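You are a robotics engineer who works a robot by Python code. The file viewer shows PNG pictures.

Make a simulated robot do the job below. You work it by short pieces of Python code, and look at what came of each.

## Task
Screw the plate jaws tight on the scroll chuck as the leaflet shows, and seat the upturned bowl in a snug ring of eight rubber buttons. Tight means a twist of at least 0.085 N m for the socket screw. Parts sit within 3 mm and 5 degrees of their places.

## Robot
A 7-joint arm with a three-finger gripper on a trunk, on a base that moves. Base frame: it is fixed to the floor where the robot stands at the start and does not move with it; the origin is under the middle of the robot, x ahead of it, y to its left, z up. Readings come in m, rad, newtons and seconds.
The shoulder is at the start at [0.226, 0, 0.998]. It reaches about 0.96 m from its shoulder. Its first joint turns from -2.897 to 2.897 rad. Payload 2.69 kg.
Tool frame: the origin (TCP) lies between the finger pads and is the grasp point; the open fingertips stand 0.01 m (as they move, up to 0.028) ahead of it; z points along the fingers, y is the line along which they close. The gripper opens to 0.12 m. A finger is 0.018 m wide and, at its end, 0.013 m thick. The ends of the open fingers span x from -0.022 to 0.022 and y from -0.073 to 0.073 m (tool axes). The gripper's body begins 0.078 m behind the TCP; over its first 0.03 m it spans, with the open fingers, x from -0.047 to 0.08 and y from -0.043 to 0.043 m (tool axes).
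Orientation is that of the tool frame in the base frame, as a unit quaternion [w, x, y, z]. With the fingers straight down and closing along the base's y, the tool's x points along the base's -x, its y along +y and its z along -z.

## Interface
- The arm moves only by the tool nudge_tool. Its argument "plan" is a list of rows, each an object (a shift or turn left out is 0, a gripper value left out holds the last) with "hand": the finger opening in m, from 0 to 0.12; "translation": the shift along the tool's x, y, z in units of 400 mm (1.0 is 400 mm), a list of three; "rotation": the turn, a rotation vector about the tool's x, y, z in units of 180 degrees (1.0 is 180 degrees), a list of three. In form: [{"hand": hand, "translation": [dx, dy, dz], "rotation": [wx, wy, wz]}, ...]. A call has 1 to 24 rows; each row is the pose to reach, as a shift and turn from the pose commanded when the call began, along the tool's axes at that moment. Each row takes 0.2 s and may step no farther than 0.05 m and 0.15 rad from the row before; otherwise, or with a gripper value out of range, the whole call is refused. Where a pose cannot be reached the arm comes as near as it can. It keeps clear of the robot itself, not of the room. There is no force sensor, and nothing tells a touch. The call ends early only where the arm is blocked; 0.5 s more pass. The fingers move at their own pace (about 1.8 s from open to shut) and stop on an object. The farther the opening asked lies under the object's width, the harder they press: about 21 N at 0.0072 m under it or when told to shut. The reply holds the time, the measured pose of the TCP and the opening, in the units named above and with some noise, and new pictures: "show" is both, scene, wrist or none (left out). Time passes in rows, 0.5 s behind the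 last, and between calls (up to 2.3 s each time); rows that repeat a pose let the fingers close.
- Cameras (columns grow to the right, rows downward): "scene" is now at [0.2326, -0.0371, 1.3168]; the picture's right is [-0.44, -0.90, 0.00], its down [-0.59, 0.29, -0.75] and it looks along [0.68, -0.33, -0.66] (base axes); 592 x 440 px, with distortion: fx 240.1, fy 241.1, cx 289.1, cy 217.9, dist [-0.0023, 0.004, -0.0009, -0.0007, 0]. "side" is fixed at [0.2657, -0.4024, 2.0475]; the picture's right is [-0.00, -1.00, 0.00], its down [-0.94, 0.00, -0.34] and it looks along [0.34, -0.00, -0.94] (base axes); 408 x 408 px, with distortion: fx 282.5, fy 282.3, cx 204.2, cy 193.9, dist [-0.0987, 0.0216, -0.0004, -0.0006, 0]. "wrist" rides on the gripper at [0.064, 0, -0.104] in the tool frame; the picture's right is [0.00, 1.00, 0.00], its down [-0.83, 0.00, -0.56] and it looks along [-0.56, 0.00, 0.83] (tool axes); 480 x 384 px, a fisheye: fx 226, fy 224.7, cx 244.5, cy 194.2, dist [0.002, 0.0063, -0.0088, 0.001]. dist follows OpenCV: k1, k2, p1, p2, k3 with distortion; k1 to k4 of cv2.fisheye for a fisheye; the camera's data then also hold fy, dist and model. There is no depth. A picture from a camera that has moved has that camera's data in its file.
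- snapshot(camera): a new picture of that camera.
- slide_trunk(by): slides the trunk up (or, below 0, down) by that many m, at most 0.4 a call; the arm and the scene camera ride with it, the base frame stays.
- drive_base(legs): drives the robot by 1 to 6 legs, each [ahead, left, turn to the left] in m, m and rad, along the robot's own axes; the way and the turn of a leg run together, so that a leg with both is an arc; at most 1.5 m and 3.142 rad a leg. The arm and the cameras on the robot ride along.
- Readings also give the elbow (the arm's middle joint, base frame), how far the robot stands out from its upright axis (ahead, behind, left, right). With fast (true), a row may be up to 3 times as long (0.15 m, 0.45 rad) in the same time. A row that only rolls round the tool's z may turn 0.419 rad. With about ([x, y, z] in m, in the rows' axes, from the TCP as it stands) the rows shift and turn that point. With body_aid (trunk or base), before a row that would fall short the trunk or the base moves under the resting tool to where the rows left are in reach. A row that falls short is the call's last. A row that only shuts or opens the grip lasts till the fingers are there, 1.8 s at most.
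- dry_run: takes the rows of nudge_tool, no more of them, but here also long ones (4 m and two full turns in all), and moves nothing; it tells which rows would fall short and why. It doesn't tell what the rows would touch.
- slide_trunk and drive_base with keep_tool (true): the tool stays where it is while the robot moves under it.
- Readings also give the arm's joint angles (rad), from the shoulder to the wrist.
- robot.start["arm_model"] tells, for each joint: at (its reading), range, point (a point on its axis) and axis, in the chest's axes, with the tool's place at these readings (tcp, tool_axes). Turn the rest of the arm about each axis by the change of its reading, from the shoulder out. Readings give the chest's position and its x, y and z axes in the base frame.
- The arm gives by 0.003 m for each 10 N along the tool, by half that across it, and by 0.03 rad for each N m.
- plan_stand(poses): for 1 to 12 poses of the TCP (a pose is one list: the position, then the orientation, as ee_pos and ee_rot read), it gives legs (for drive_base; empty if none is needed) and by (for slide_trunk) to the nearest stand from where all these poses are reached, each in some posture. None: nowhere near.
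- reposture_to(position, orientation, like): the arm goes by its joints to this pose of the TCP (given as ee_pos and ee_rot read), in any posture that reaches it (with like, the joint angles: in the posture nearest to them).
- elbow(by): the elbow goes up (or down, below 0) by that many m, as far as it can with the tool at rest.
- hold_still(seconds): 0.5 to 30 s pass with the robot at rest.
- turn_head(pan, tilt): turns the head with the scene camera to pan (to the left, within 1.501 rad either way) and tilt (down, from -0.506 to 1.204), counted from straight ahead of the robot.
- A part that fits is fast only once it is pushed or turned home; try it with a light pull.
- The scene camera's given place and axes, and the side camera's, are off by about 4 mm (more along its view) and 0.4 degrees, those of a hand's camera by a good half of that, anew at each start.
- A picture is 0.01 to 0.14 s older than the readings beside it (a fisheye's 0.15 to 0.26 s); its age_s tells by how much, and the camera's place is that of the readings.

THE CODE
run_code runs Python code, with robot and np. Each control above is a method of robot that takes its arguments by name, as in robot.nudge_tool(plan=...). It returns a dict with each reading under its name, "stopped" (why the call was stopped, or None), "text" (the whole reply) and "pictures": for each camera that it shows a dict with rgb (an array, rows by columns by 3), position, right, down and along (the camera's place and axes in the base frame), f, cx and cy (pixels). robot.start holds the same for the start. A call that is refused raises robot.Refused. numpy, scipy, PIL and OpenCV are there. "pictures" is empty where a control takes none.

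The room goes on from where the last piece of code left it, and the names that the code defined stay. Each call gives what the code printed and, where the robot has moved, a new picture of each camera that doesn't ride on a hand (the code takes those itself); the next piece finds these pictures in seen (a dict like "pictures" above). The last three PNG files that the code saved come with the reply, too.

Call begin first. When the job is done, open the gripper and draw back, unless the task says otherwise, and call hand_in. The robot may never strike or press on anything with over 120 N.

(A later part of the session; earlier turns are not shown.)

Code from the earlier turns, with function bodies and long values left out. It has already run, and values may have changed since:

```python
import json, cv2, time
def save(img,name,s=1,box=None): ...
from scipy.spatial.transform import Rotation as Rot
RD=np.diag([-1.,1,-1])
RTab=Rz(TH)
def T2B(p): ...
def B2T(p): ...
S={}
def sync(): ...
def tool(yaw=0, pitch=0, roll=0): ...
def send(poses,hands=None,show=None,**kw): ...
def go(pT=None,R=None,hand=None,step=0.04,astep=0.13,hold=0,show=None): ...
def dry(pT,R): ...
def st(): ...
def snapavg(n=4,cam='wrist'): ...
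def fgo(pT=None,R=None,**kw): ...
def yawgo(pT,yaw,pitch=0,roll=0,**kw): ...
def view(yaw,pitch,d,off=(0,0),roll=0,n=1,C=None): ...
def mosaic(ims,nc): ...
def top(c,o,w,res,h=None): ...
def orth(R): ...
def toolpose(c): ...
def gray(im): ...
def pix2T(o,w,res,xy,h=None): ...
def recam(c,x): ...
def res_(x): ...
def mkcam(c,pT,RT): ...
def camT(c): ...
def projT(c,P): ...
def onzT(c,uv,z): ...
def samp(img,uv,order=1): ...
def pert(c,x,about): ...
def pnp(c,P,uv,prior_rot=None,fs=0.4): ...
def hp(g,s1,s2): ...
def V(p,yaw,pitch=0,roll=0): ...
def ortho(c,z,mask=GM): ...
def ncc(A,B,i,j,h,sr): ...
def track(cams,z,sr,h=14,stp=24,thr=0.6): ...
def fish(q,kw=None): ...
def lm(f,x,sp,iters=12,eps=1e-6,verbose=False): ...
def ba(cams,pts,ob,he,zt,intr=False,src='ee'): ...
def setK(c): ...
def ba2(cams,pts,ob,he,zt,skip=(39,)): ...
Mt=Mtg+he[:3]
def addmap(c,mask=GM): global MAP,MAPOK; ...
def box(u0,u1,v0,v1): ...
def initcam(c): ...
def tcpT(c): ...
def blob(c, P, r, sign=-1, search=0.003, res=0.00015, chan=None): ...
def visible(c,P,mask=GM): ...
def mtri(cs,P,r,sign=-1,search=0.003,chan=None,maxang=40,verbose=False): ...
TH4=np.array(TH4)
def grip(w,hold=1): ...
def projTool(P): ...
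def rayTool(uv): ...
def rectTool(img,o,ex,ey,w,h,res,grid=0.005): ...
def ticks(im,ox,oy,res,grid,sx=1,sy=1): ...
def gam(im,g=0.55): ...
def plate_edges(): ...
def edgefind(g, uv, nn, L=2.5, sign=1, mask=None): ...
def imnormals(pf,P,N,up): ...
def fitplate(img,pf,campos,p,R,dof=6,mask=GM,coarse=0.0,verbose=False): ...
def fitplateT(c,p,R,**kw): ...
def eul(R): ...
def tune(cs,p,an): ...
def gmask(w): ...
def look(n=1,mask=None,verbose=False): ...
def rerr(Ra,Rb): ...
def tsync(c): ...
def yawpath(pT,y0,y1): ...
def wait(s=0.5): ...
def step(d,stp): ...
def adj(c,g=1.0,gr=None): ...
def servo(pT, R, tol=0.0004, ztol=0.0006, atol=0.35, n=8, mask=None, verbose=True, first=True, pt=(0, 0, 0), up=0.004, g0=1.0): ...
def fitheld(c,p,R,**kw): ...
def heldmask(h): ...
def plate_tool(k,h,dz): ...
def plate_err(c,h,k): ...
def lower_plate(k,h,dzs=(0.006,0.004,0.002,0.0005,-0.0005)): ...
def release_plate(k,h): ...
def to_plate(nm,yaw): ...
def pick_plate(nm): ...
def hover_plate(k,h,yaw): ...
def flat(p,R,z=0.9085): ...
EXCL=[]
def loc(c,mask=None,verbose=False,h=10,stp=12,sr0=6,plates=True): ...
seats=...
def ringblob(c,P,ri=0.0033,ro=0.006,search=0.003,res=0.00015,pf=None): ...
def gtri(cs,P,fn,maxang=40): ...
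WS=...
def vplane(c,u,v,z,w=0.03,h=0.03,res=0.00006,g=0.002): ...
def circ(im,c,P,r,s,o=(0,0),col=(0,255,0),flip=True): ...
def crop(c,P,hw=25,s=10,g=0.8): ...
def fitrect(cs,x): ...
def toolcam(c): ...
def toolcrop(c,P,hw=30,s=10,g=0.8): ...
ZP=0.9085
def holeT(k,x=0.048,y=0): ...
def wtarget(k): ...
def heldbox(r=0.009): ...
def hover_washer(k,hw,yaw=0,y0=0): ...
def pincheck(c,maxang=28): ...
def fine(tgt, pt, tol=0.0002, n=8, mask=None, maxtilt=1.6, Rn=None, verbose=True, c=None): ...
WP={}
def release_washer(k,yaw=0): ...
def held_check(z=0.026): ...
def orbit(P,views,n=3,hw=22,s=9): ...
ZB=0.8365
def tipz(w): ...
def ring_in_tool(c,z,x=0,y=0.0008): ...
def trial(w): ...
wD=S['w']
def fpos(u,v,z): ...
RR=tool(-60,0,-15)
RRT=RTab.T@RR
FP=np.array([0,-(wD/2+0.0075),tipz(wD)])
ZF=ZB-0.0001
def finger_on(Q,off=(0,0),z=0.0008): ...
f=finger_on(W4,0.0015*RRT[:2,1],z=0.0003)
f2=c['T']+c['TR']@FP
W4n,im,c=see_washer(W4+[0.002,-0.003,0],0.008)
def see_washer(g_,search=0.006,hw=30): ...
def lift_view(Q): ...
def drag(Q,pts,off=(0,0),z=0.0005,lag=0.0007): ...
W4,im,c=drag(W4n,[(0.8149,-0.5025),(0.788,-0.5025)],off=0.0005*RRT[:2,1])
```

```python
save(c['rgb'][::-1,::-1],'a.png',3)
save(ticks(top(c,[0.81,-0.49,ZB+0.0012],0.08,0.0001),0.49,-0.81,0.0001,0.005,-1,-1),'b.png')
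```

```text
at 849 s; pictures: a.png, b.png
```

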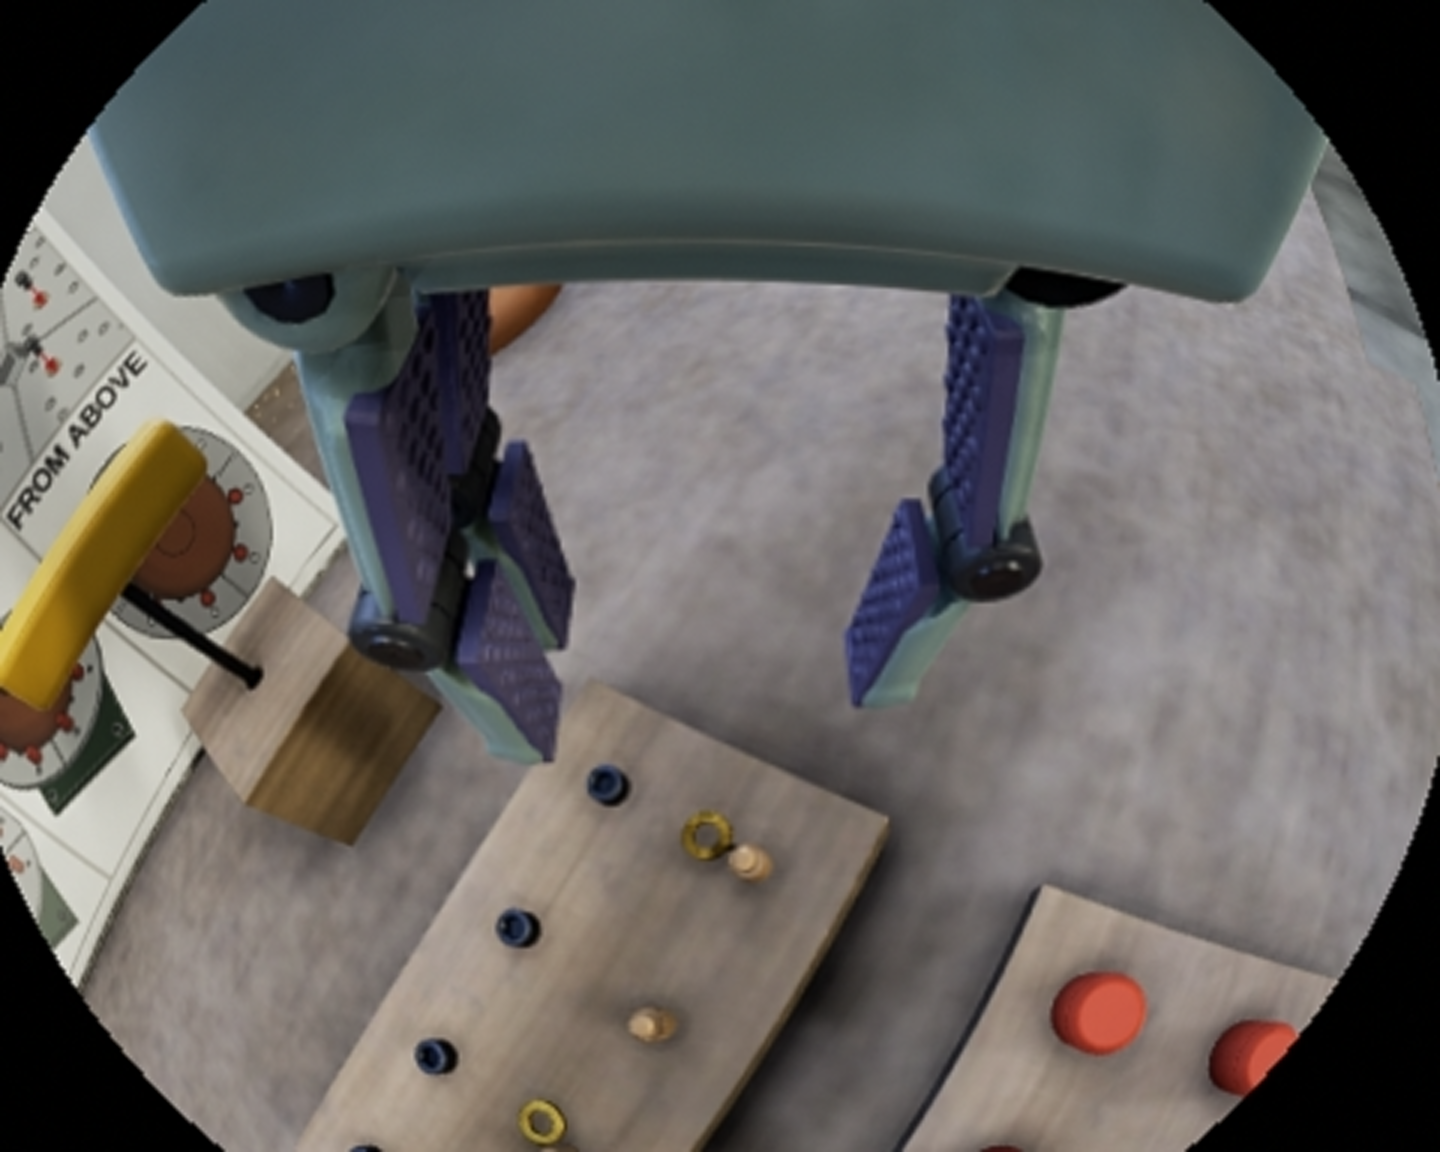

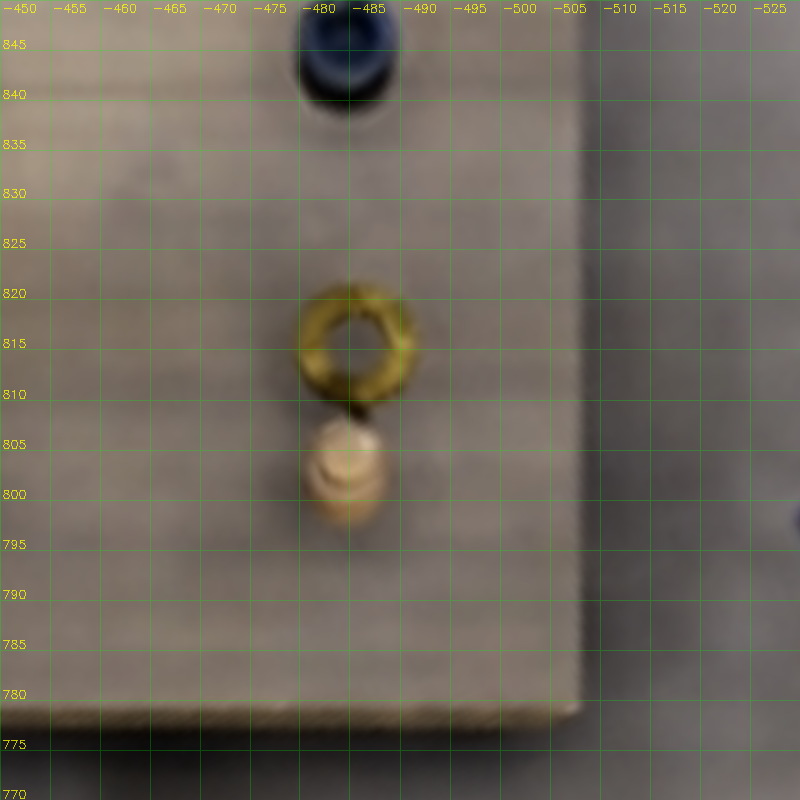

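```python
W4,s_=ringblob(c,[0.8153,-0.4855,ZB+0.0012]); print(W4*1e3)
def setdir(yaw,roll=-15):
    global RR,RRT
    RR=tool(yaw,0,roll); RRT=RTab.T@RR
def pushpose(Q,gap,z):
    # +x side of the finger `gap` behind the washer's rim, touching it 1.5 mm inside the lowest line
    xh=RRT[:2,0]; yh=RRT[:2,1]/np.linalg.norm(RRT[:2,1]); p=np.array(Q[:2])-xh*(0.006+0.009+gap)-yh*0.001
    return fpos(p[0],p[1],ZF+z)
def wlook(g_,search=0.004,n=2):
    wait(0.5); c=look(n); Q_,s_=ringblob(c,[g_[0],g_[1],ZB+0.0012],search=search); f=c['T']+c['TR']@FP; rel=RRT.T@(Q_-f)
    print('  washer',np.round(Q_[:2]*1e3,2),'s %.3f'%s_,'gap %.2f side %.2f'%((rel[0]-0.015)*1e3,rel[1]*1e3),'tip z %.2f'%((f[2]-ZF)*1e3)); return Q_,c,s_
go(B2T(S['cp'])+[0,0,0.02]); setdir(15); go(pushpose(W4,0.002,0.04),RR); setdir(90); go(pushpose(W4,0.002,0.03),RR); wait(0.5); adj(look()); st()
c=servo(pushpose(W4,0.002,0.004),RR,tol=0.001,ztol=0.0006,pt=FP,g0=0.5,verbose=False)
c=servo(pushpose(W4,0.002,0.0006),RR,tol=0.001,ztol=0.0004,pt=FP,g0=0.4,verbose=False)
W4,c,_=wlook(W4); ims=[crop(c,W4,30,8,0.7)[0]]
go(B2T(S['cp'])-[0,0,0.0005]); 
for i in range(2):
    go(B2T(S['cp'])+np.r_[RRT[:2,0]*0.004,0],step=0.001); W4,c,_=wlook(W4+np.r_[RRT[:2,0]*0.002,0],0.005); ims.append(crop(c,W4,30,8,0.7)[0])
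save(mosaic(ims,3),'a.png')
```

```text
[ 815.3245 -485.6269  837.7   ]
T [ 0.7861 -0.4704  0.904 ] cmd [ 0.7866 -0.4699  0.903 ] rot err deg [-0.0883 -0.0047 -0.0712] w 0.0604 q [-0.438  1.939  1.51   1.796  0.941  1.602  0.223] t 855.0
  washer [ 815.2  -485.52] s 0.053 gap 2.36 side 1.34 tip z 0.74
  washer [ 815.13 -487.33] s 0.055 gap -0.03 side 1.23 tip z 0.09
  washer [ 815.33 -491.27] s 0.055 gap -0.04 side 1.64 tip z 0.18
at 873 s; pictures: scene, side, a.png
```

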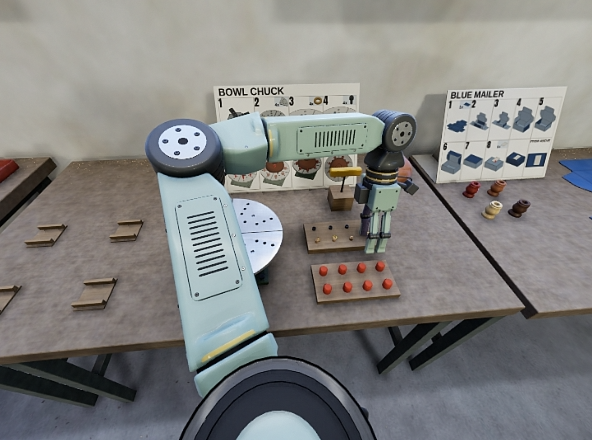

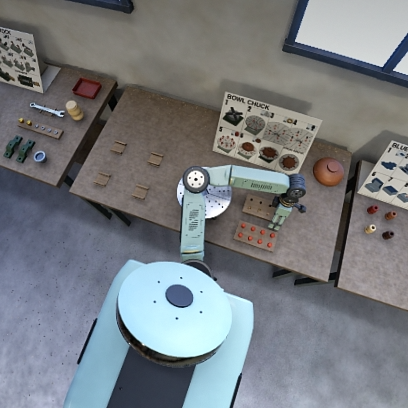

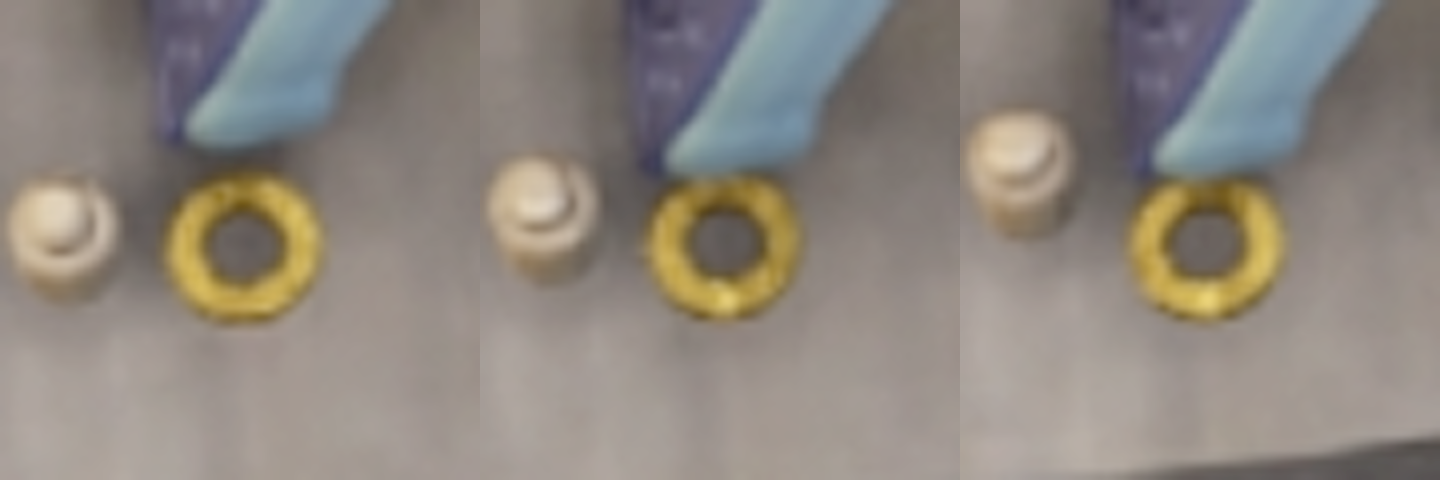

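```python
def push_to(Q,dist_fn,tol=0.0005,maxstep=0.005,ims=None):
    # keep pushing along the tool's x until dist_fn(Q) <= tol
    for i in range(40):
        d=dist_fn(Q)
        if d<=tol: return Q
        c=S['c']; f=c['T']+c['TR']@FP; rel=RRT.T@(Q-f); gap=max(rel[0]-0.015,0)
        stp=min(maxstep,d-0.0012 if d>0.002 else 0.0005)
        side=np.clip(rel[1]-0.001,-0.001,0.001)*(abs(rel[1]-0.001)>0.0008)
        dz=-0.0003 if f[2]-ZF>0.0006 else 0
        go(B2T(S['cp'])+np.r_[RRT[:2,0]*(stp+gap*0.8)+side*RRT[:2,1],dz],step=0.001)
        Qn,c,s_=wlook(Q+np.r_[RRT[:2,0]*stp,0],0.003)
        if s_<0.015: raise RuntimeError('washer lost')
        Q=Qn
    raise RuntimeError('no progress')
def start_push(Q,yaw,gap=0.002):
    p0=B2T(S['cp']); y0=S.get('pyaw',yaw)
    go(p0-np.r_[RRT[:2,0]*0.002,0],step=0.002); go(B2T(S['cp'])+[0,0,0.03],step=0.01)
    n=int(np.ceil(abs(yaw-y0)/100)) or 1
    for k in range(1,n+1): setdir(y0+(yaw-y0)*k/n); go(pushpose(Q,gap,0.03),RR)
    S['pyaw']=yaw; wait(0.5); adj(look())
    c=servo(pushpose(Q,gap,0.004),RR,tol=0.001,ztol=0.0006,pt=FP,g0=0.5,verbose=False)
    c=servo(pushpose(Q,gap,0.0005),RR,tol=0.001,ztol=0.0004,pt=FP,g0=0.4,verbose=False)
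    go(B2T(S['cp'])-[0,0,0.0003]); return wlook(Q)[0]
S['pyaw']=90
W4=push_to(W4,lambda Q:Q[1]+0.5050)
W4=start_push(W4,0)
W4=push_to(W4,lambda Q:Q[0]-0.7840)
c=S['c']; save(mosaic([crop(c,W4,30,12,0.8)[0],ticks(top(c,[0.785,-0.502,ZB+0.0005],0.036,0.00005),0.502,-0.785,0.00005,0.002,-1,-1)],2),'a.png')
```

```text
washer [ 814.53 -495.68] s 0.054 gap 0.00 side 2.10 tip z 0.20
  washer [ 814.23 -501.56] s 0.055 gap -0.04 side 0.95 tip z 0.36
  washer [ 814.14 -504.1 ] s 0.055 gap 0.07 side 1.81 tip z 0.17
  washer [ 813.94 -504.99] s 0.054 gap 0.13 side 0.97 tip z 0.18
  washer [ 814.13 -504.68] s 0.050 gap 0.86 side 1.86 tip z 0.19
  washer [ 809.5  -505.07] s 0.050 gap -0.21 side 0.11 tip z 0.25
  washer [ 805.4  -506.83] s 0.051 gap -0.17 side -0.22 tip z 0.15
  washer [ 800.66 -507.08] s 0.053 gap -0.21 side 0.20 tip z 0.19
  washer [ 795.99 -507.66] s 0.052 gap -0.14 side 0.13 tip z 0.23
  washer [ 790.42 -508.36] s 0.052 gap -0.14 side 0.89 tip z 0.23
  washer [ 784.87 -508.25] s 0.050 gap -0.25 side 0.57 tip z 0.09
  washer [ 784.86 -508.16] s 0.050 gap -0.25 side 0.55 tip z 0.13
  washer [ 784.85 -508.18] s 0.050 gap -0.25 side 0.55 tip z 0.13
  washer [ 783.48 -508.26] s 0.047 gap -0.30 side 1.27 tip z 0.17
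at 905 s; pictures: scene, side, a.png
```

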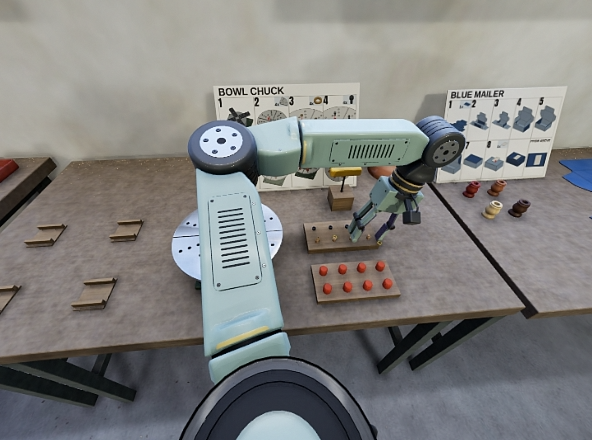

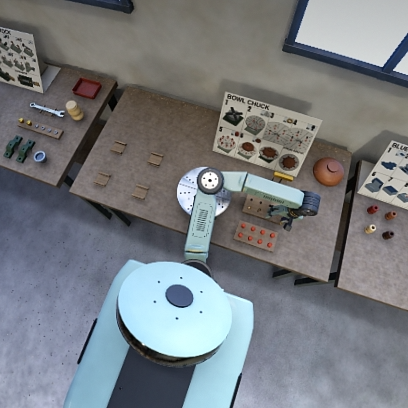

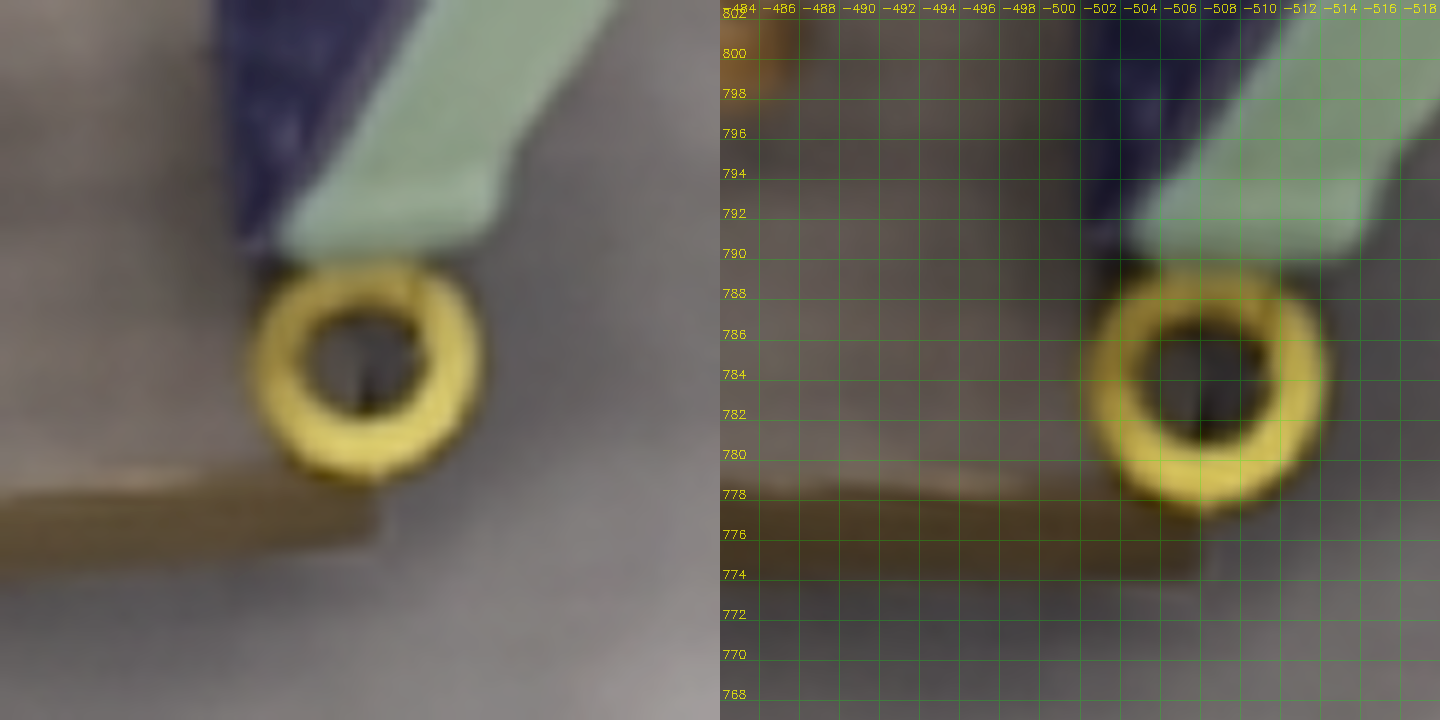

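```python
go(B2T(S['cp'])+[-0.0008,0.0018,0],step=0.0007); W4,c,_=wlook(W4)
go(B2T(S['cp'])+[-0.0008,0.0015,0],step=0.0007); W4,c,_=wlook(W4)
save(mosaic([crop(c,W4,30,12,0.8)[0],ticks(top(c,[0.785,-0.502,ZB+0.0005],0.036,0.00005),0.502,-0.785,0.00005,0.002,-1,-1)],2),'a.png')
```

```text
washer [ 783.61 -508.26] s 0.047 gap -0.30 side -0.71 tip z 0.23
  washer [ 782.83 -508.12] s 0.046 gap -0.46 side -2.25 tip z 0.22
at 907 s; pictures: scene, side, a.png
```

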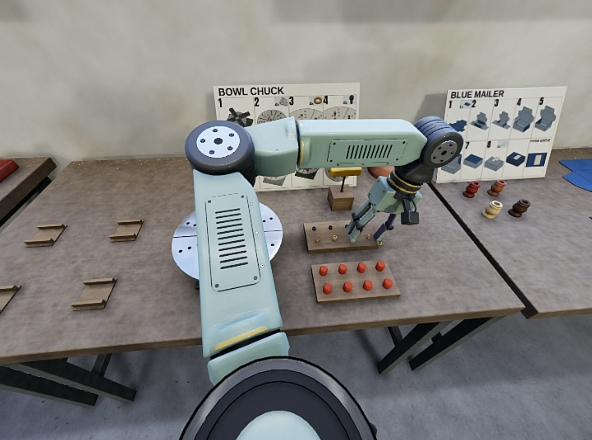

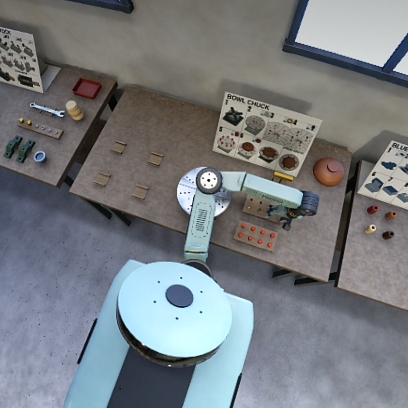

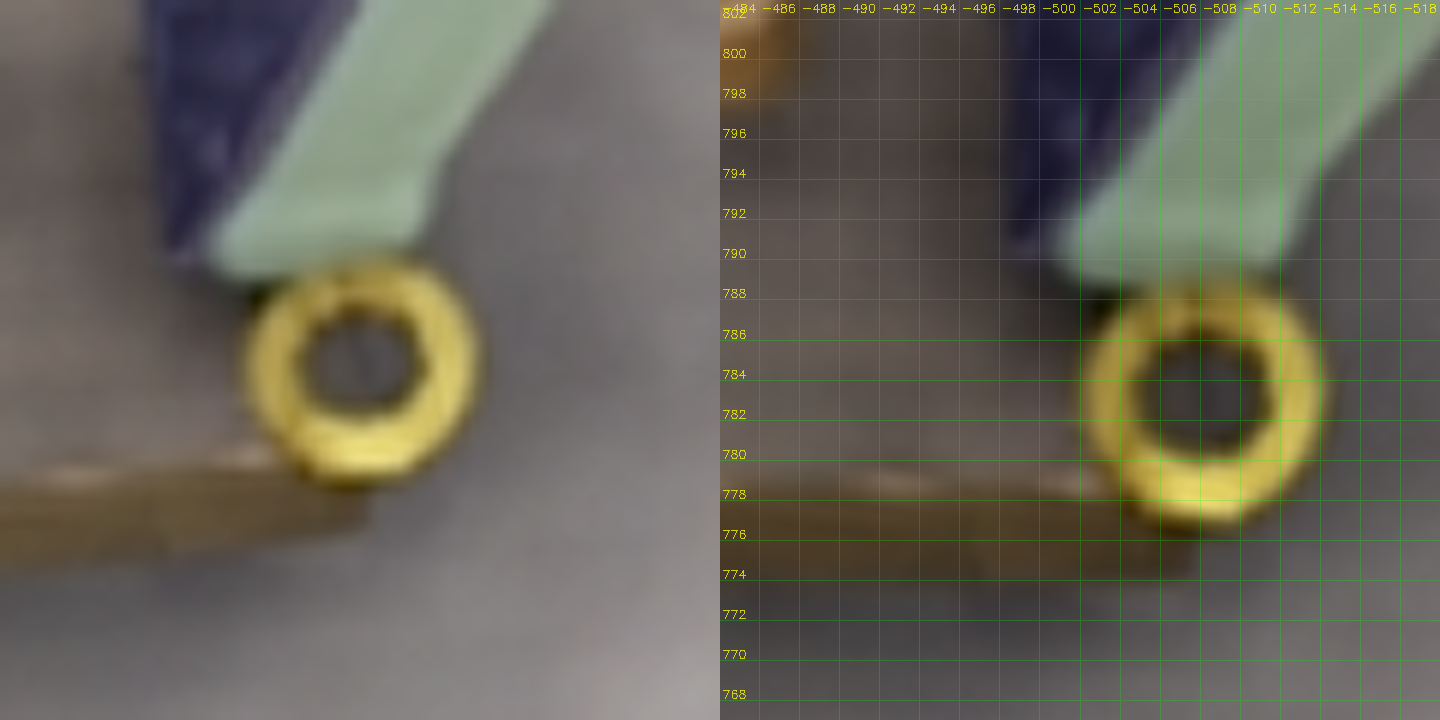

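```python
go(B2T(S['cp'])+[0.003,0,0.0003],step=0.001); W4,c,_=wlook(W4)
go(B2T(S['cp'])+[0,0,0.03],step=0.01); W4b,c,_=wlook(W4)
VE=-0.5087; UF=0.7786
R=tool(90); RT=RTab.T@R
pT=np.array([W4[0],VE-0.0005-0.009,ZB+0.06]); go(pT+[0,0,0.01],tool(45),hand=0.019); go(pT,R); grip(0.019,2); wait(0.5); c=look(3); adj(c)
W4c,s_=ringblob(c,W4); print(W4*1e3,W4c*1e3,s_)
pT[2]=ZB+tipz(0.019)+0.003; c=servo(pT,R,tol=0.0005,ztol=0.0007,atol=0.3,g0=0.5,n=10)
save(mosaic([toolcrop(c,[-0.009,0,0.03],36,10),ticks(top(c,[0.783,-0.508,ZB+0.0005],0.036,0.00005),0.508,-0.783,0.00005,0.002,-1,-1)],2),'a.png')
```

```text
washer [ 783.06 -508.08] s 0.044 gap 2.23 side -2.54 tip z 0.23
  washer [ 782.88 -508.2 ] s 0.044 gap 2.06 side -9.66 tip z 29.48
[ 783.0623 -508.0816  837.7   ] [ 782.6985 -508.2349  837.7   ] 0.038564082
 servo 0 e mm [ 0.17 -0.02 -0.4 ] deg [ 0.04 -0.   -0.16] n 212
at 916 s; pictures: scene, side, a.png
```

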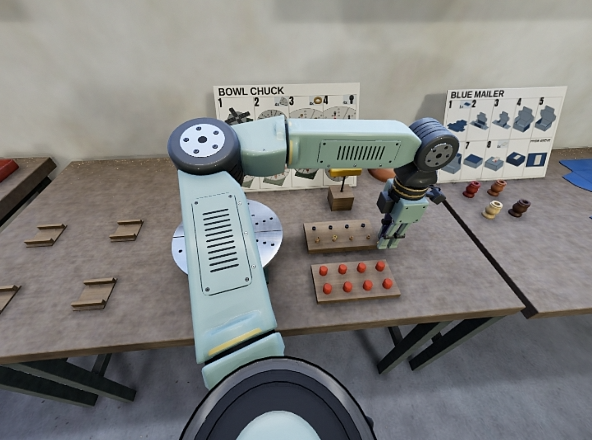

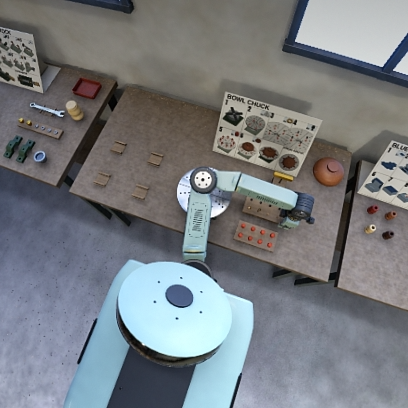

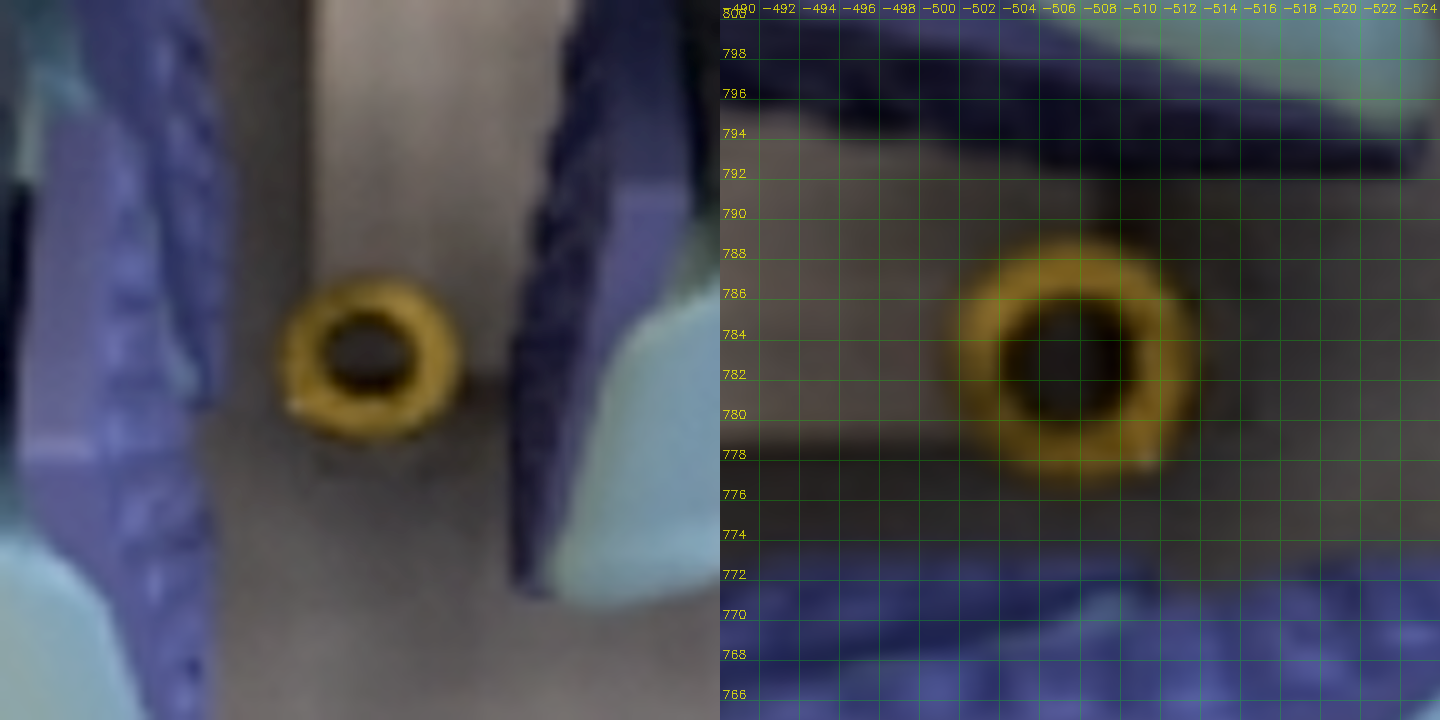

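```python
zt_=ZB+tipz(0.012)-0.0025
go([pT[0],pT[1],zt_],step=0.001); wait(0.5); c=look(2); print((c['T']-[pT[0],pT[1],zt_])*1e3, 'side gap',(VE-(c['T']+c['TR']@[-0.009,-0.006,0.028])[1])*1e3)
ims=[toolcrop(c,[-0.01,0,0.025],24,10,0.6)]
if c['T'][2]<zt_+0.0008:
    grip(0.0135,2); wait(0.5); c=look(2); ims.append(toolcrop(c,[-0.01,0,0.025],24,10,0.6)); print(S['w'])
    grip(0.0098,2); wait(0.5); c=look(2); ims.append(toolcrop(c,[-0.01,0,0.025],24,10,0.6)); print(S['w'],(c['T']-[pT[0],pT[1],zt_])*1e3); zz=c['T'][2]-ZB-0.0016
    print(ring_in_tool(c,zz,-0.01,0))
save(mosaic(ims,3),'a.png')
```

```text
[0.5699 0.7946 2.7553] side gap -0.30648305419977984
at 918 s; pictures: scene, side, a.png
```

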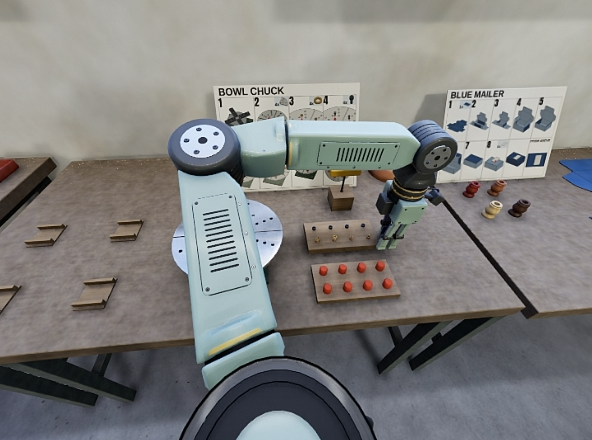

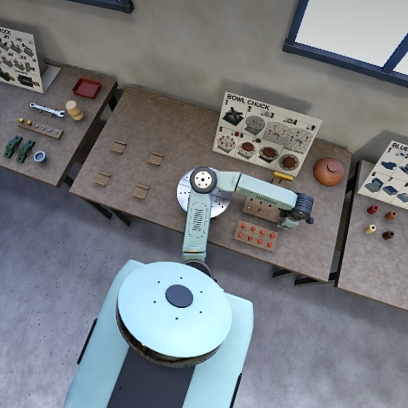

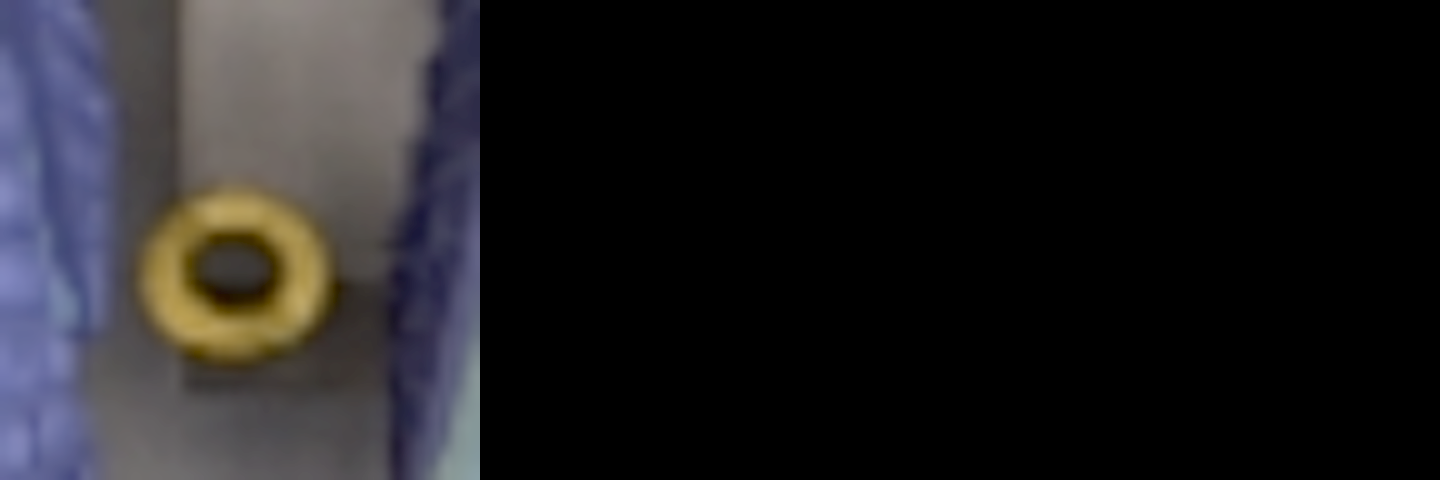

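```python
def sidegap(c): return (VE-(c['T']+c['TR']@[-0.009,-0.006,0.028])[1])
def corner_down(pT,zt_):
    go([pT[0],pT[1]-0.0012,zt_+0.005],step=0.001); go([pT[0],pT[1]-0.0012,zt_],step=0.001); wait(0.5); c=look(); print((c['T']-[pT[0],pT[1],zt_])*1e3,'side gap',sidegap(c)*1e3)
    if c['T'][2]>zt_+0.0012: raise RuntimeError('blocked')
    for i in range(8):
        e=np.array([pT[0]-c['T'][0],sidegap(c),zt_-c['T'][2]])
        if abs(e[0])<0.0005 and e[1]<0.0003 and abs(e[2])<0.0006: break
        go(B2T(S['cp'])+np.clip(e*0.7,-0.0007,0.0007)); wait(0.5); c=look(); print((c['T']-[pT[0],pT[1],zt_])*1e3,'side gap',sidegap(c)*1e3)
    return c
go(B2T(S['cp'])+[0,0,0.005],step=0.001); pT[0]=0.7828
c=corner_down(pT,zt_)
ims=[toolcrop(c,[-0.01,0,0.025],24,10,0.6)]
grip(0.0135,2); wait(0.5); c=look(2); ims.append(toolcrop(c,[-0.01,0,0.025],24,10,0.6)); print(S['w'])
grip(0.0098,2); wait(0.5); c=look(2); ims.append(toolcrop(c,[-0.01,0,0.025],24,10,0.6)); print(S['w'],(c['T']-[pT[0],pT[1],zt_])*1e3); zz=c['T'][2]-ZB-0.0016
print(ring_in_tool(c,zz,-0.01,0))
save(mosaic(ims,3),'a.png')
```

```text
[ 0.1001 -0.0653  0.4559] side gap 0.6017770162760616
[ 0.0752 -0.1314 -0.4733] side gap 0.6263790254208423
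[ 0.0963 -0.0892  0.5243] side gap 0.614437440044413
[ 0.0681 -0.1208  0.539 ] side gap 0.626829360138581
[ 0.0911  0.5209 -0.268 ] side gap 0.03285250266371609
0.0135
0.0118 [ 0.1293  0.5412 -0.3428]
(array([-0.0093,  0.    ,  0.024 ]), array([-0.01  ,  0.    ,  0.0253]), np.float32(0.045408268))
at 928 s; pictures: scene, side, a.png
```

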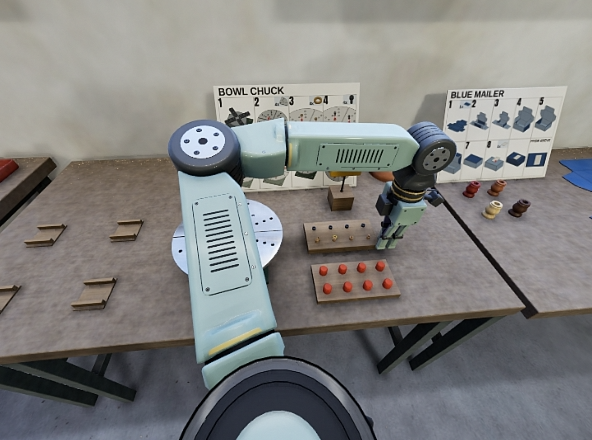

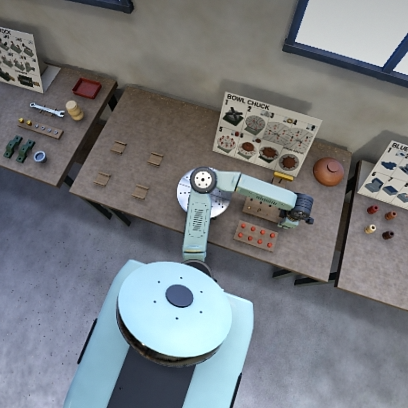

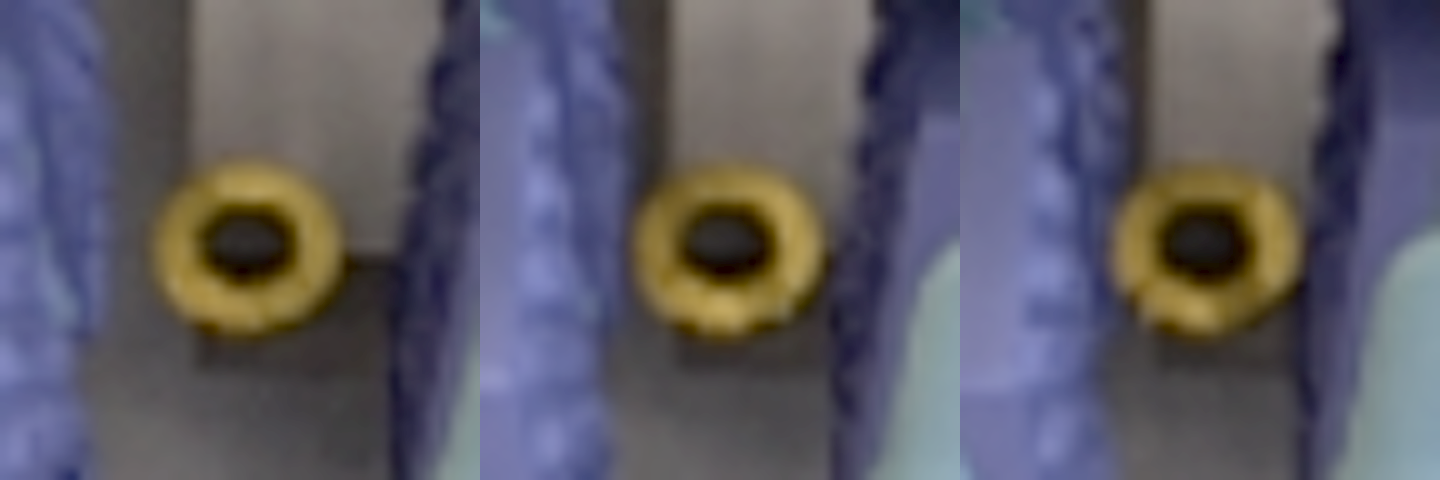

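```python
def held_check(z,x,y=0):
    wait(0.5); c=look(3); q,q0,s_=ring_in_tool(c,z,x,y); print('w',S['w'],'ring',q*1e3,q0*1e3,s_)
    ct=toolcam(c); im,o=crop(ct,RD@[x,0,z],22,14,0.7); im2=im.copy()
    for r_ in (0.006,0.0032): circ(im2,ct,RD@q,r_,14,o)
    return c,q,q0,mosaic([im,im2],2)
go(B2T(S['cp'])+[0,0,0.005],step=0.001); c,q,q0,im=held_check(zz,-0.0093)
if S['w']>0.0112:
    go(B2T(S['cp'])+[0,0,0.03],step=0.006); c,q,q0,im=held_check(zz,-0.0093)
save(im,'a.png')
```

```text
w 0.0118 ring [-9.2898 -0.0657 23.9971] [-9.3    -0.0657 24.0154] 0.046124637
w 0.011 ring [-9.2062 -0.0242 23.9971] [-9.3    -0.0247 24.1659] 0.05856999
at 931 s; pictures: scene, side, a.png
```

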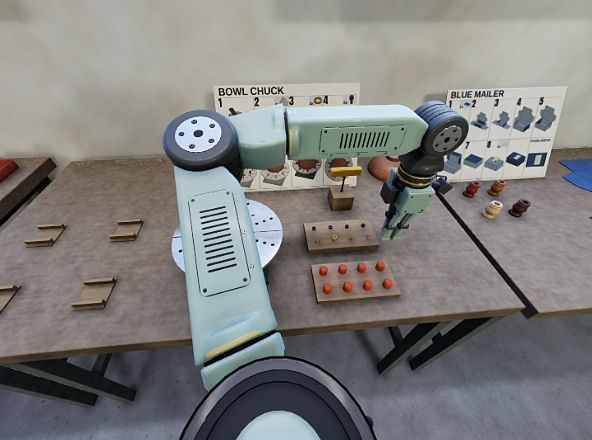

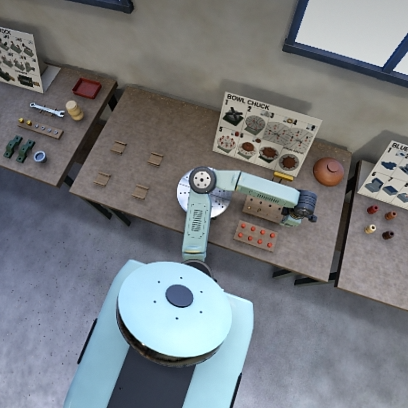

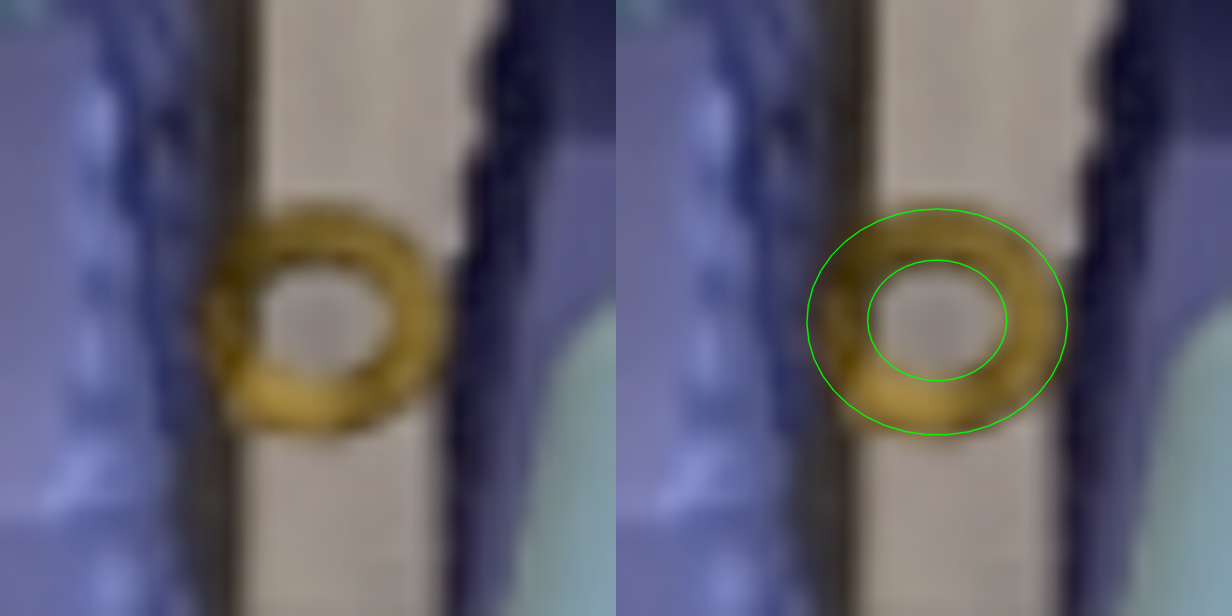

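```python
def heldbox(r=0.02):
    m=np.ones((384,480),np.uint8); cv2.fillConvexPoly(m,cv2.convexHull(np.round(projTool([[x,y,z] for x in(-r,r) for y in(-0.011,0.011) for z in (0.01,0.045)])).astype(np.int32)),0); return m
def hover_washer(k,hw,yaw=0,y0=0):
    p0=B2T(S['cp']); go([p0[0],p0[1],0.965],step=0.02); t=wtarget(k); R=tool(yaw); RT=RTab.T@R; pT=t-RT@[hw[0],hw[1],0]
    go([pT[0],pT[1],0.965],R,step=0.025,astep=0.08); wait(0.5); c=look(2,mask=heldbox(),verbose=True); adj(c); seats(c); q,q0,s_=ring_in_tool(c,hw[2],hw[0],hw[1]); print(q*1e3,s_)
    if s_<0.02: raise RuntimeError('washer gone?')
    hw=q; pT=t-RT@[hw[0],hw[1],0]
    pT[2]=ZP+0.0284+0.003; go(pT,R,step=0.01); wait(0.5); adj(look(mask=heldbox()),0.5)
    pT[2]=ZP+0.0284+0.0005
    c=servo(pT,R,tol=0.0007,ztol=0.0005,atol=0.5,mask=heldbox(),pt=hw,g0=0.4,n=10,up=0.003,verbose=False)
    c=fine(t,hw,Rn=R,mask=heldbox(),c=c,maxtilt=1.3,n=10); return c
c=hover_washer(1,np.array([-0.0095,0,0.0246]),90,90)
im0=toolcrop(c,[-0.0095,0,0.025],24,14)
if c['ok']: c=release_washer(1,90)
save(mosaic([im0,crop(c,wtarget(1),24,14)[0]],2),'a.png')
```

```text
loc n 16 514 mad 0.090 d [0.0202 0.0019 0.1303] [-0.2197  0.0456 -0.0461] sig [0.0489 0.056  0.0747]
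   3 [-0.36  0.5   0.  ] [ 0.    0.   -0.05]   2 [0.53 0.44 0.  ] [0.   0.   0.08]   1 [ 0.37 -0.07  0.  ] [0.   0.   0.05]   0 [0.29 0.73 0.  ] [ 0.    0.   -0.06]
[-9.5314  0.0399 24.6   ] 0.060335316
 fine 0 e [ 0.38 -0.02] z 912.62 tilt [-0.27  0.06  0.05] n 46
 fine 1 e [ 0.17 -0.06] z 912.57 tilt [-0.11 -0.72  0.07] n 46
after opening [-1.1996 -0.2608  0.    ]
loc n 78 398 mad 0.063 d [-0.0804  0.5823  0.8897] [-0.143   0.0993 -0.0112] sig [0.0584 0.0532 0.0747]
washer - thread [-1.5106 -0.1671] - hole [-1.8186 -0.2527] 0.055422314
at 948 s; pictures: scene, side, a.png
```

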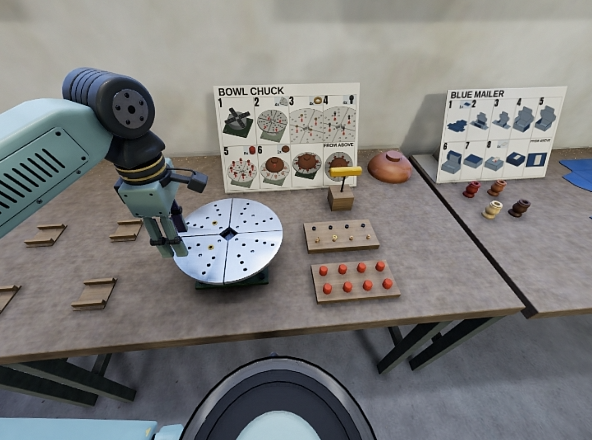

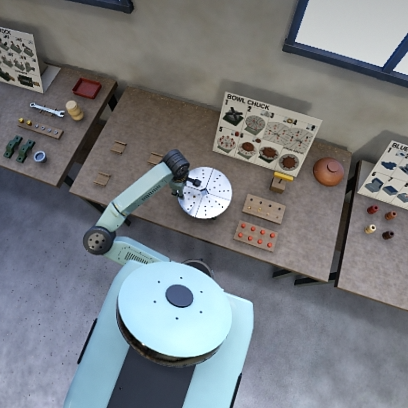

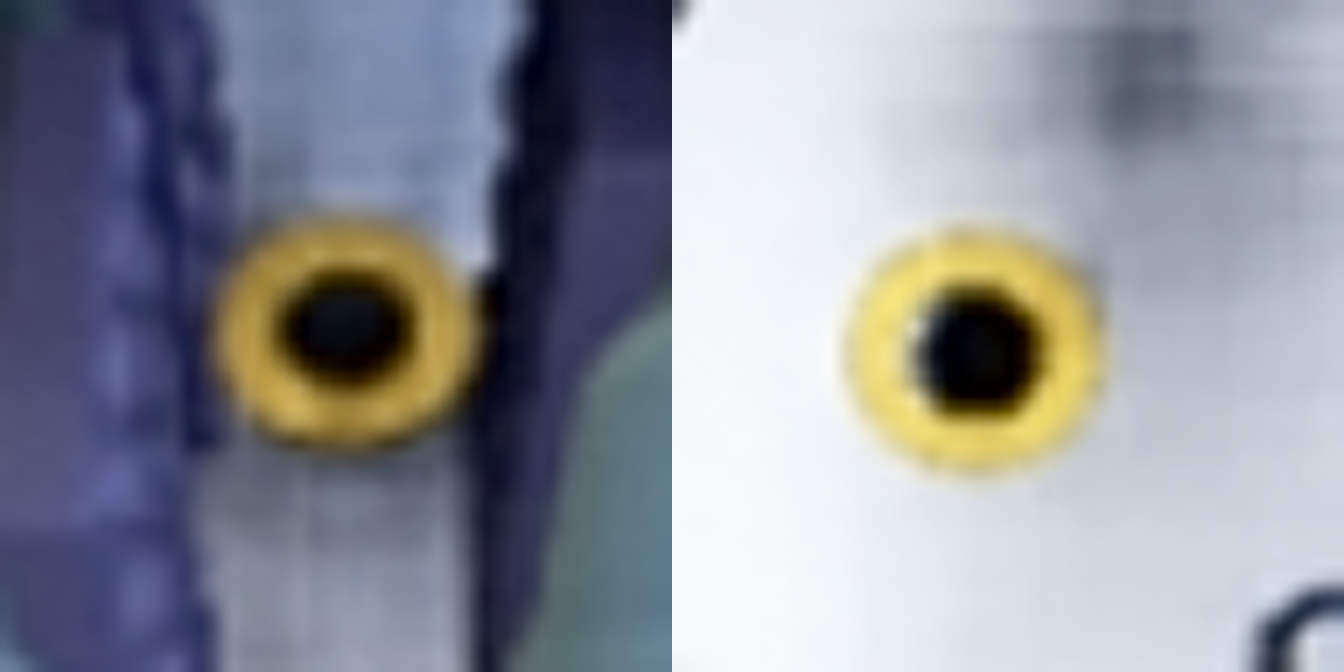

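```python
def wlook(g_,search=0.004,n=2):
    wait(0.5); c=look(n); Q_,s_=ringblob(c,[g_[0],g_[1],ZF+0.0012],search=search); f=c['T']+c['TR']@FP; rel=RRT.T@(Q_-f)
    print('  washer',np.round(Q_[:2]*1e3,2),'s %.3f'%s_,'gap %.2f side %.2f'%((rel[0]-0.015)*1e3,rel[1]*1e3),'tip z %.2f'%((f[2]-ZF)*1e3)); return Q_,c,s_
def nudge_washer(k,Q,yaw,y0):
    global ZF
    ZF=ZP-0.0001; t=wtarget(k); dist=np.linalg.norm((t-Q)[:2])
    p0=B2T(S['cp']); go([p0[0],p0[1],0.975],hand=0.06); grip(0.06,2)
    n=int(np.ceil(abs(yaw-y0)/100)) or 1
    for j in range(1,n+1): setdir(y0+(yaw-y0)*j/n); go(pushpose(Q,0.002,0.025),RR)
    wait(0.5); adj(look()); xh=np.r_[RRT[:2,0],0]
    c=servo(pushpose(Q,0.002,0.004),RR,tol=0.001,ztol=0.0006,pt=FP,g0=0.5,verbose=False)
    c=servo(pushpose(Q,0.0015,0.0006),RR,tol=0.0008,ztol=0.0004,pt=FP,g0=0.4,verbose=False,n=10)
    Qa,c,_=wlook(Q); bias=Qa-Q
    for i in range(14):
        rem=(t-(Qa-bias))@xh; f=c['T']+c['TR']@FP; gap=max((RRT.T@(Qa-f))[0]-0.015,0)
        if rem<0.00025: break
        dz=np.clip(0.0005-(f[2]-ZF),-0.0003,0.0003)*(abs(0.0005-(f[2]-ZF))>0.0004)
        if rem+gap>0.0011: go(B2T(S['cp'])+xh*0.0005+[0,0,dz])
        else: send([(S['cp'],Rot.from_rotvec(T2B(np.array([xh[1],-xh[0],0])*np.radians(0.4))).as_matrix()@S['cR'])])
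        Qa,c,_=wlook(Qa)
    go(B2T(S['cp'])-xh*0.002+[0,0,0.001],step=0.001); go(B2T(S['cp'])+[0,0,0.02],step=0.005)
    return view_washer(k,yaw)
def view_washer(k,yaw):
    t=wtarget(k); RT=RTab.T@tool(yaw); go(t+[0,0,0.05]-RT@[0.055,0,0],tool(yaw),hand=0.05,step=0.02); wait(1)
    c=look(3,verbose=True); adj(c,0.6); Q,s_=ringblob(c,t+[0,0,0.0012],search=0.005); WP[k]=Q; print('washer - thread',(Q-TH4[k])[:2]*1e3,'- hole',(Q-holeT(k))[:2]*1e3,s_)
    return c
EXCL.append((wtarget(1),0.009,0.009))
d=wtarget(1)-WP[1]; yw=np.degrees(np.arctan2(d[1],d[0]))+180; print(yw,d*1e3)
c=nudge_washer(1,WP[1],yw,90)
save(crop(c,wtarget(1),24,14)[0],'a.png')
```

```text
187.02547081553297 [ 1.6338  0.2013 -1.2   ]
  washer [ 748.58 -115.17] s 0.060 gap 1.66 side 1.46 tip z 0.50
  washer [ 748.62 -115.29] s 0.060 gap 0.64 side 1.36 tip z 0.48
  washer [ 748.6  -115.22] s 0.059 gap 0.69 side 1.28 tip z 0.47
  washer [ 748.89 -115.21] s 0.059 gap 0.58 side 1.25 tip z 0.47
  washer [ 749.19 -115.04] s 0.053 gap 0.46 side 1.06 tip z 0.48
  washer [ 749.25 -115.  ] s 0.056 gap -0.72 side 1.76 tip z 0.49
  washer [ 749.3  -115.04] s 0.055 gap -0.71 side 1.76 tip z 0.44
  washer [ 749.29 -114.98] s 0.057 gap -0.68 side 1.76 tip z 0.49
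  washer [ 749.61 -114.95] s 0.051 gap -0.84 side 1.81 tip z 0.56
  washer [ 749.58 -114.85] s 0.053 gap -0.85 side 1.79 tip z 0.63
  washer [ 750.07 -115.52] s 0.057 gap -0.81 side 1.87 tip z 0.72
loc n 81 423 mad 0.069 d [ 0.4926  0.1544 -0.4256] [-0.0421  0.0895 -0.0535] sig [0.0451 0.0624 0.0688]
washer - thread [-0.2067 -1.0053] - hole [-0.5147 -1.0909] 0.025482943
at 971 s; pictures: scene, side, a.png
```

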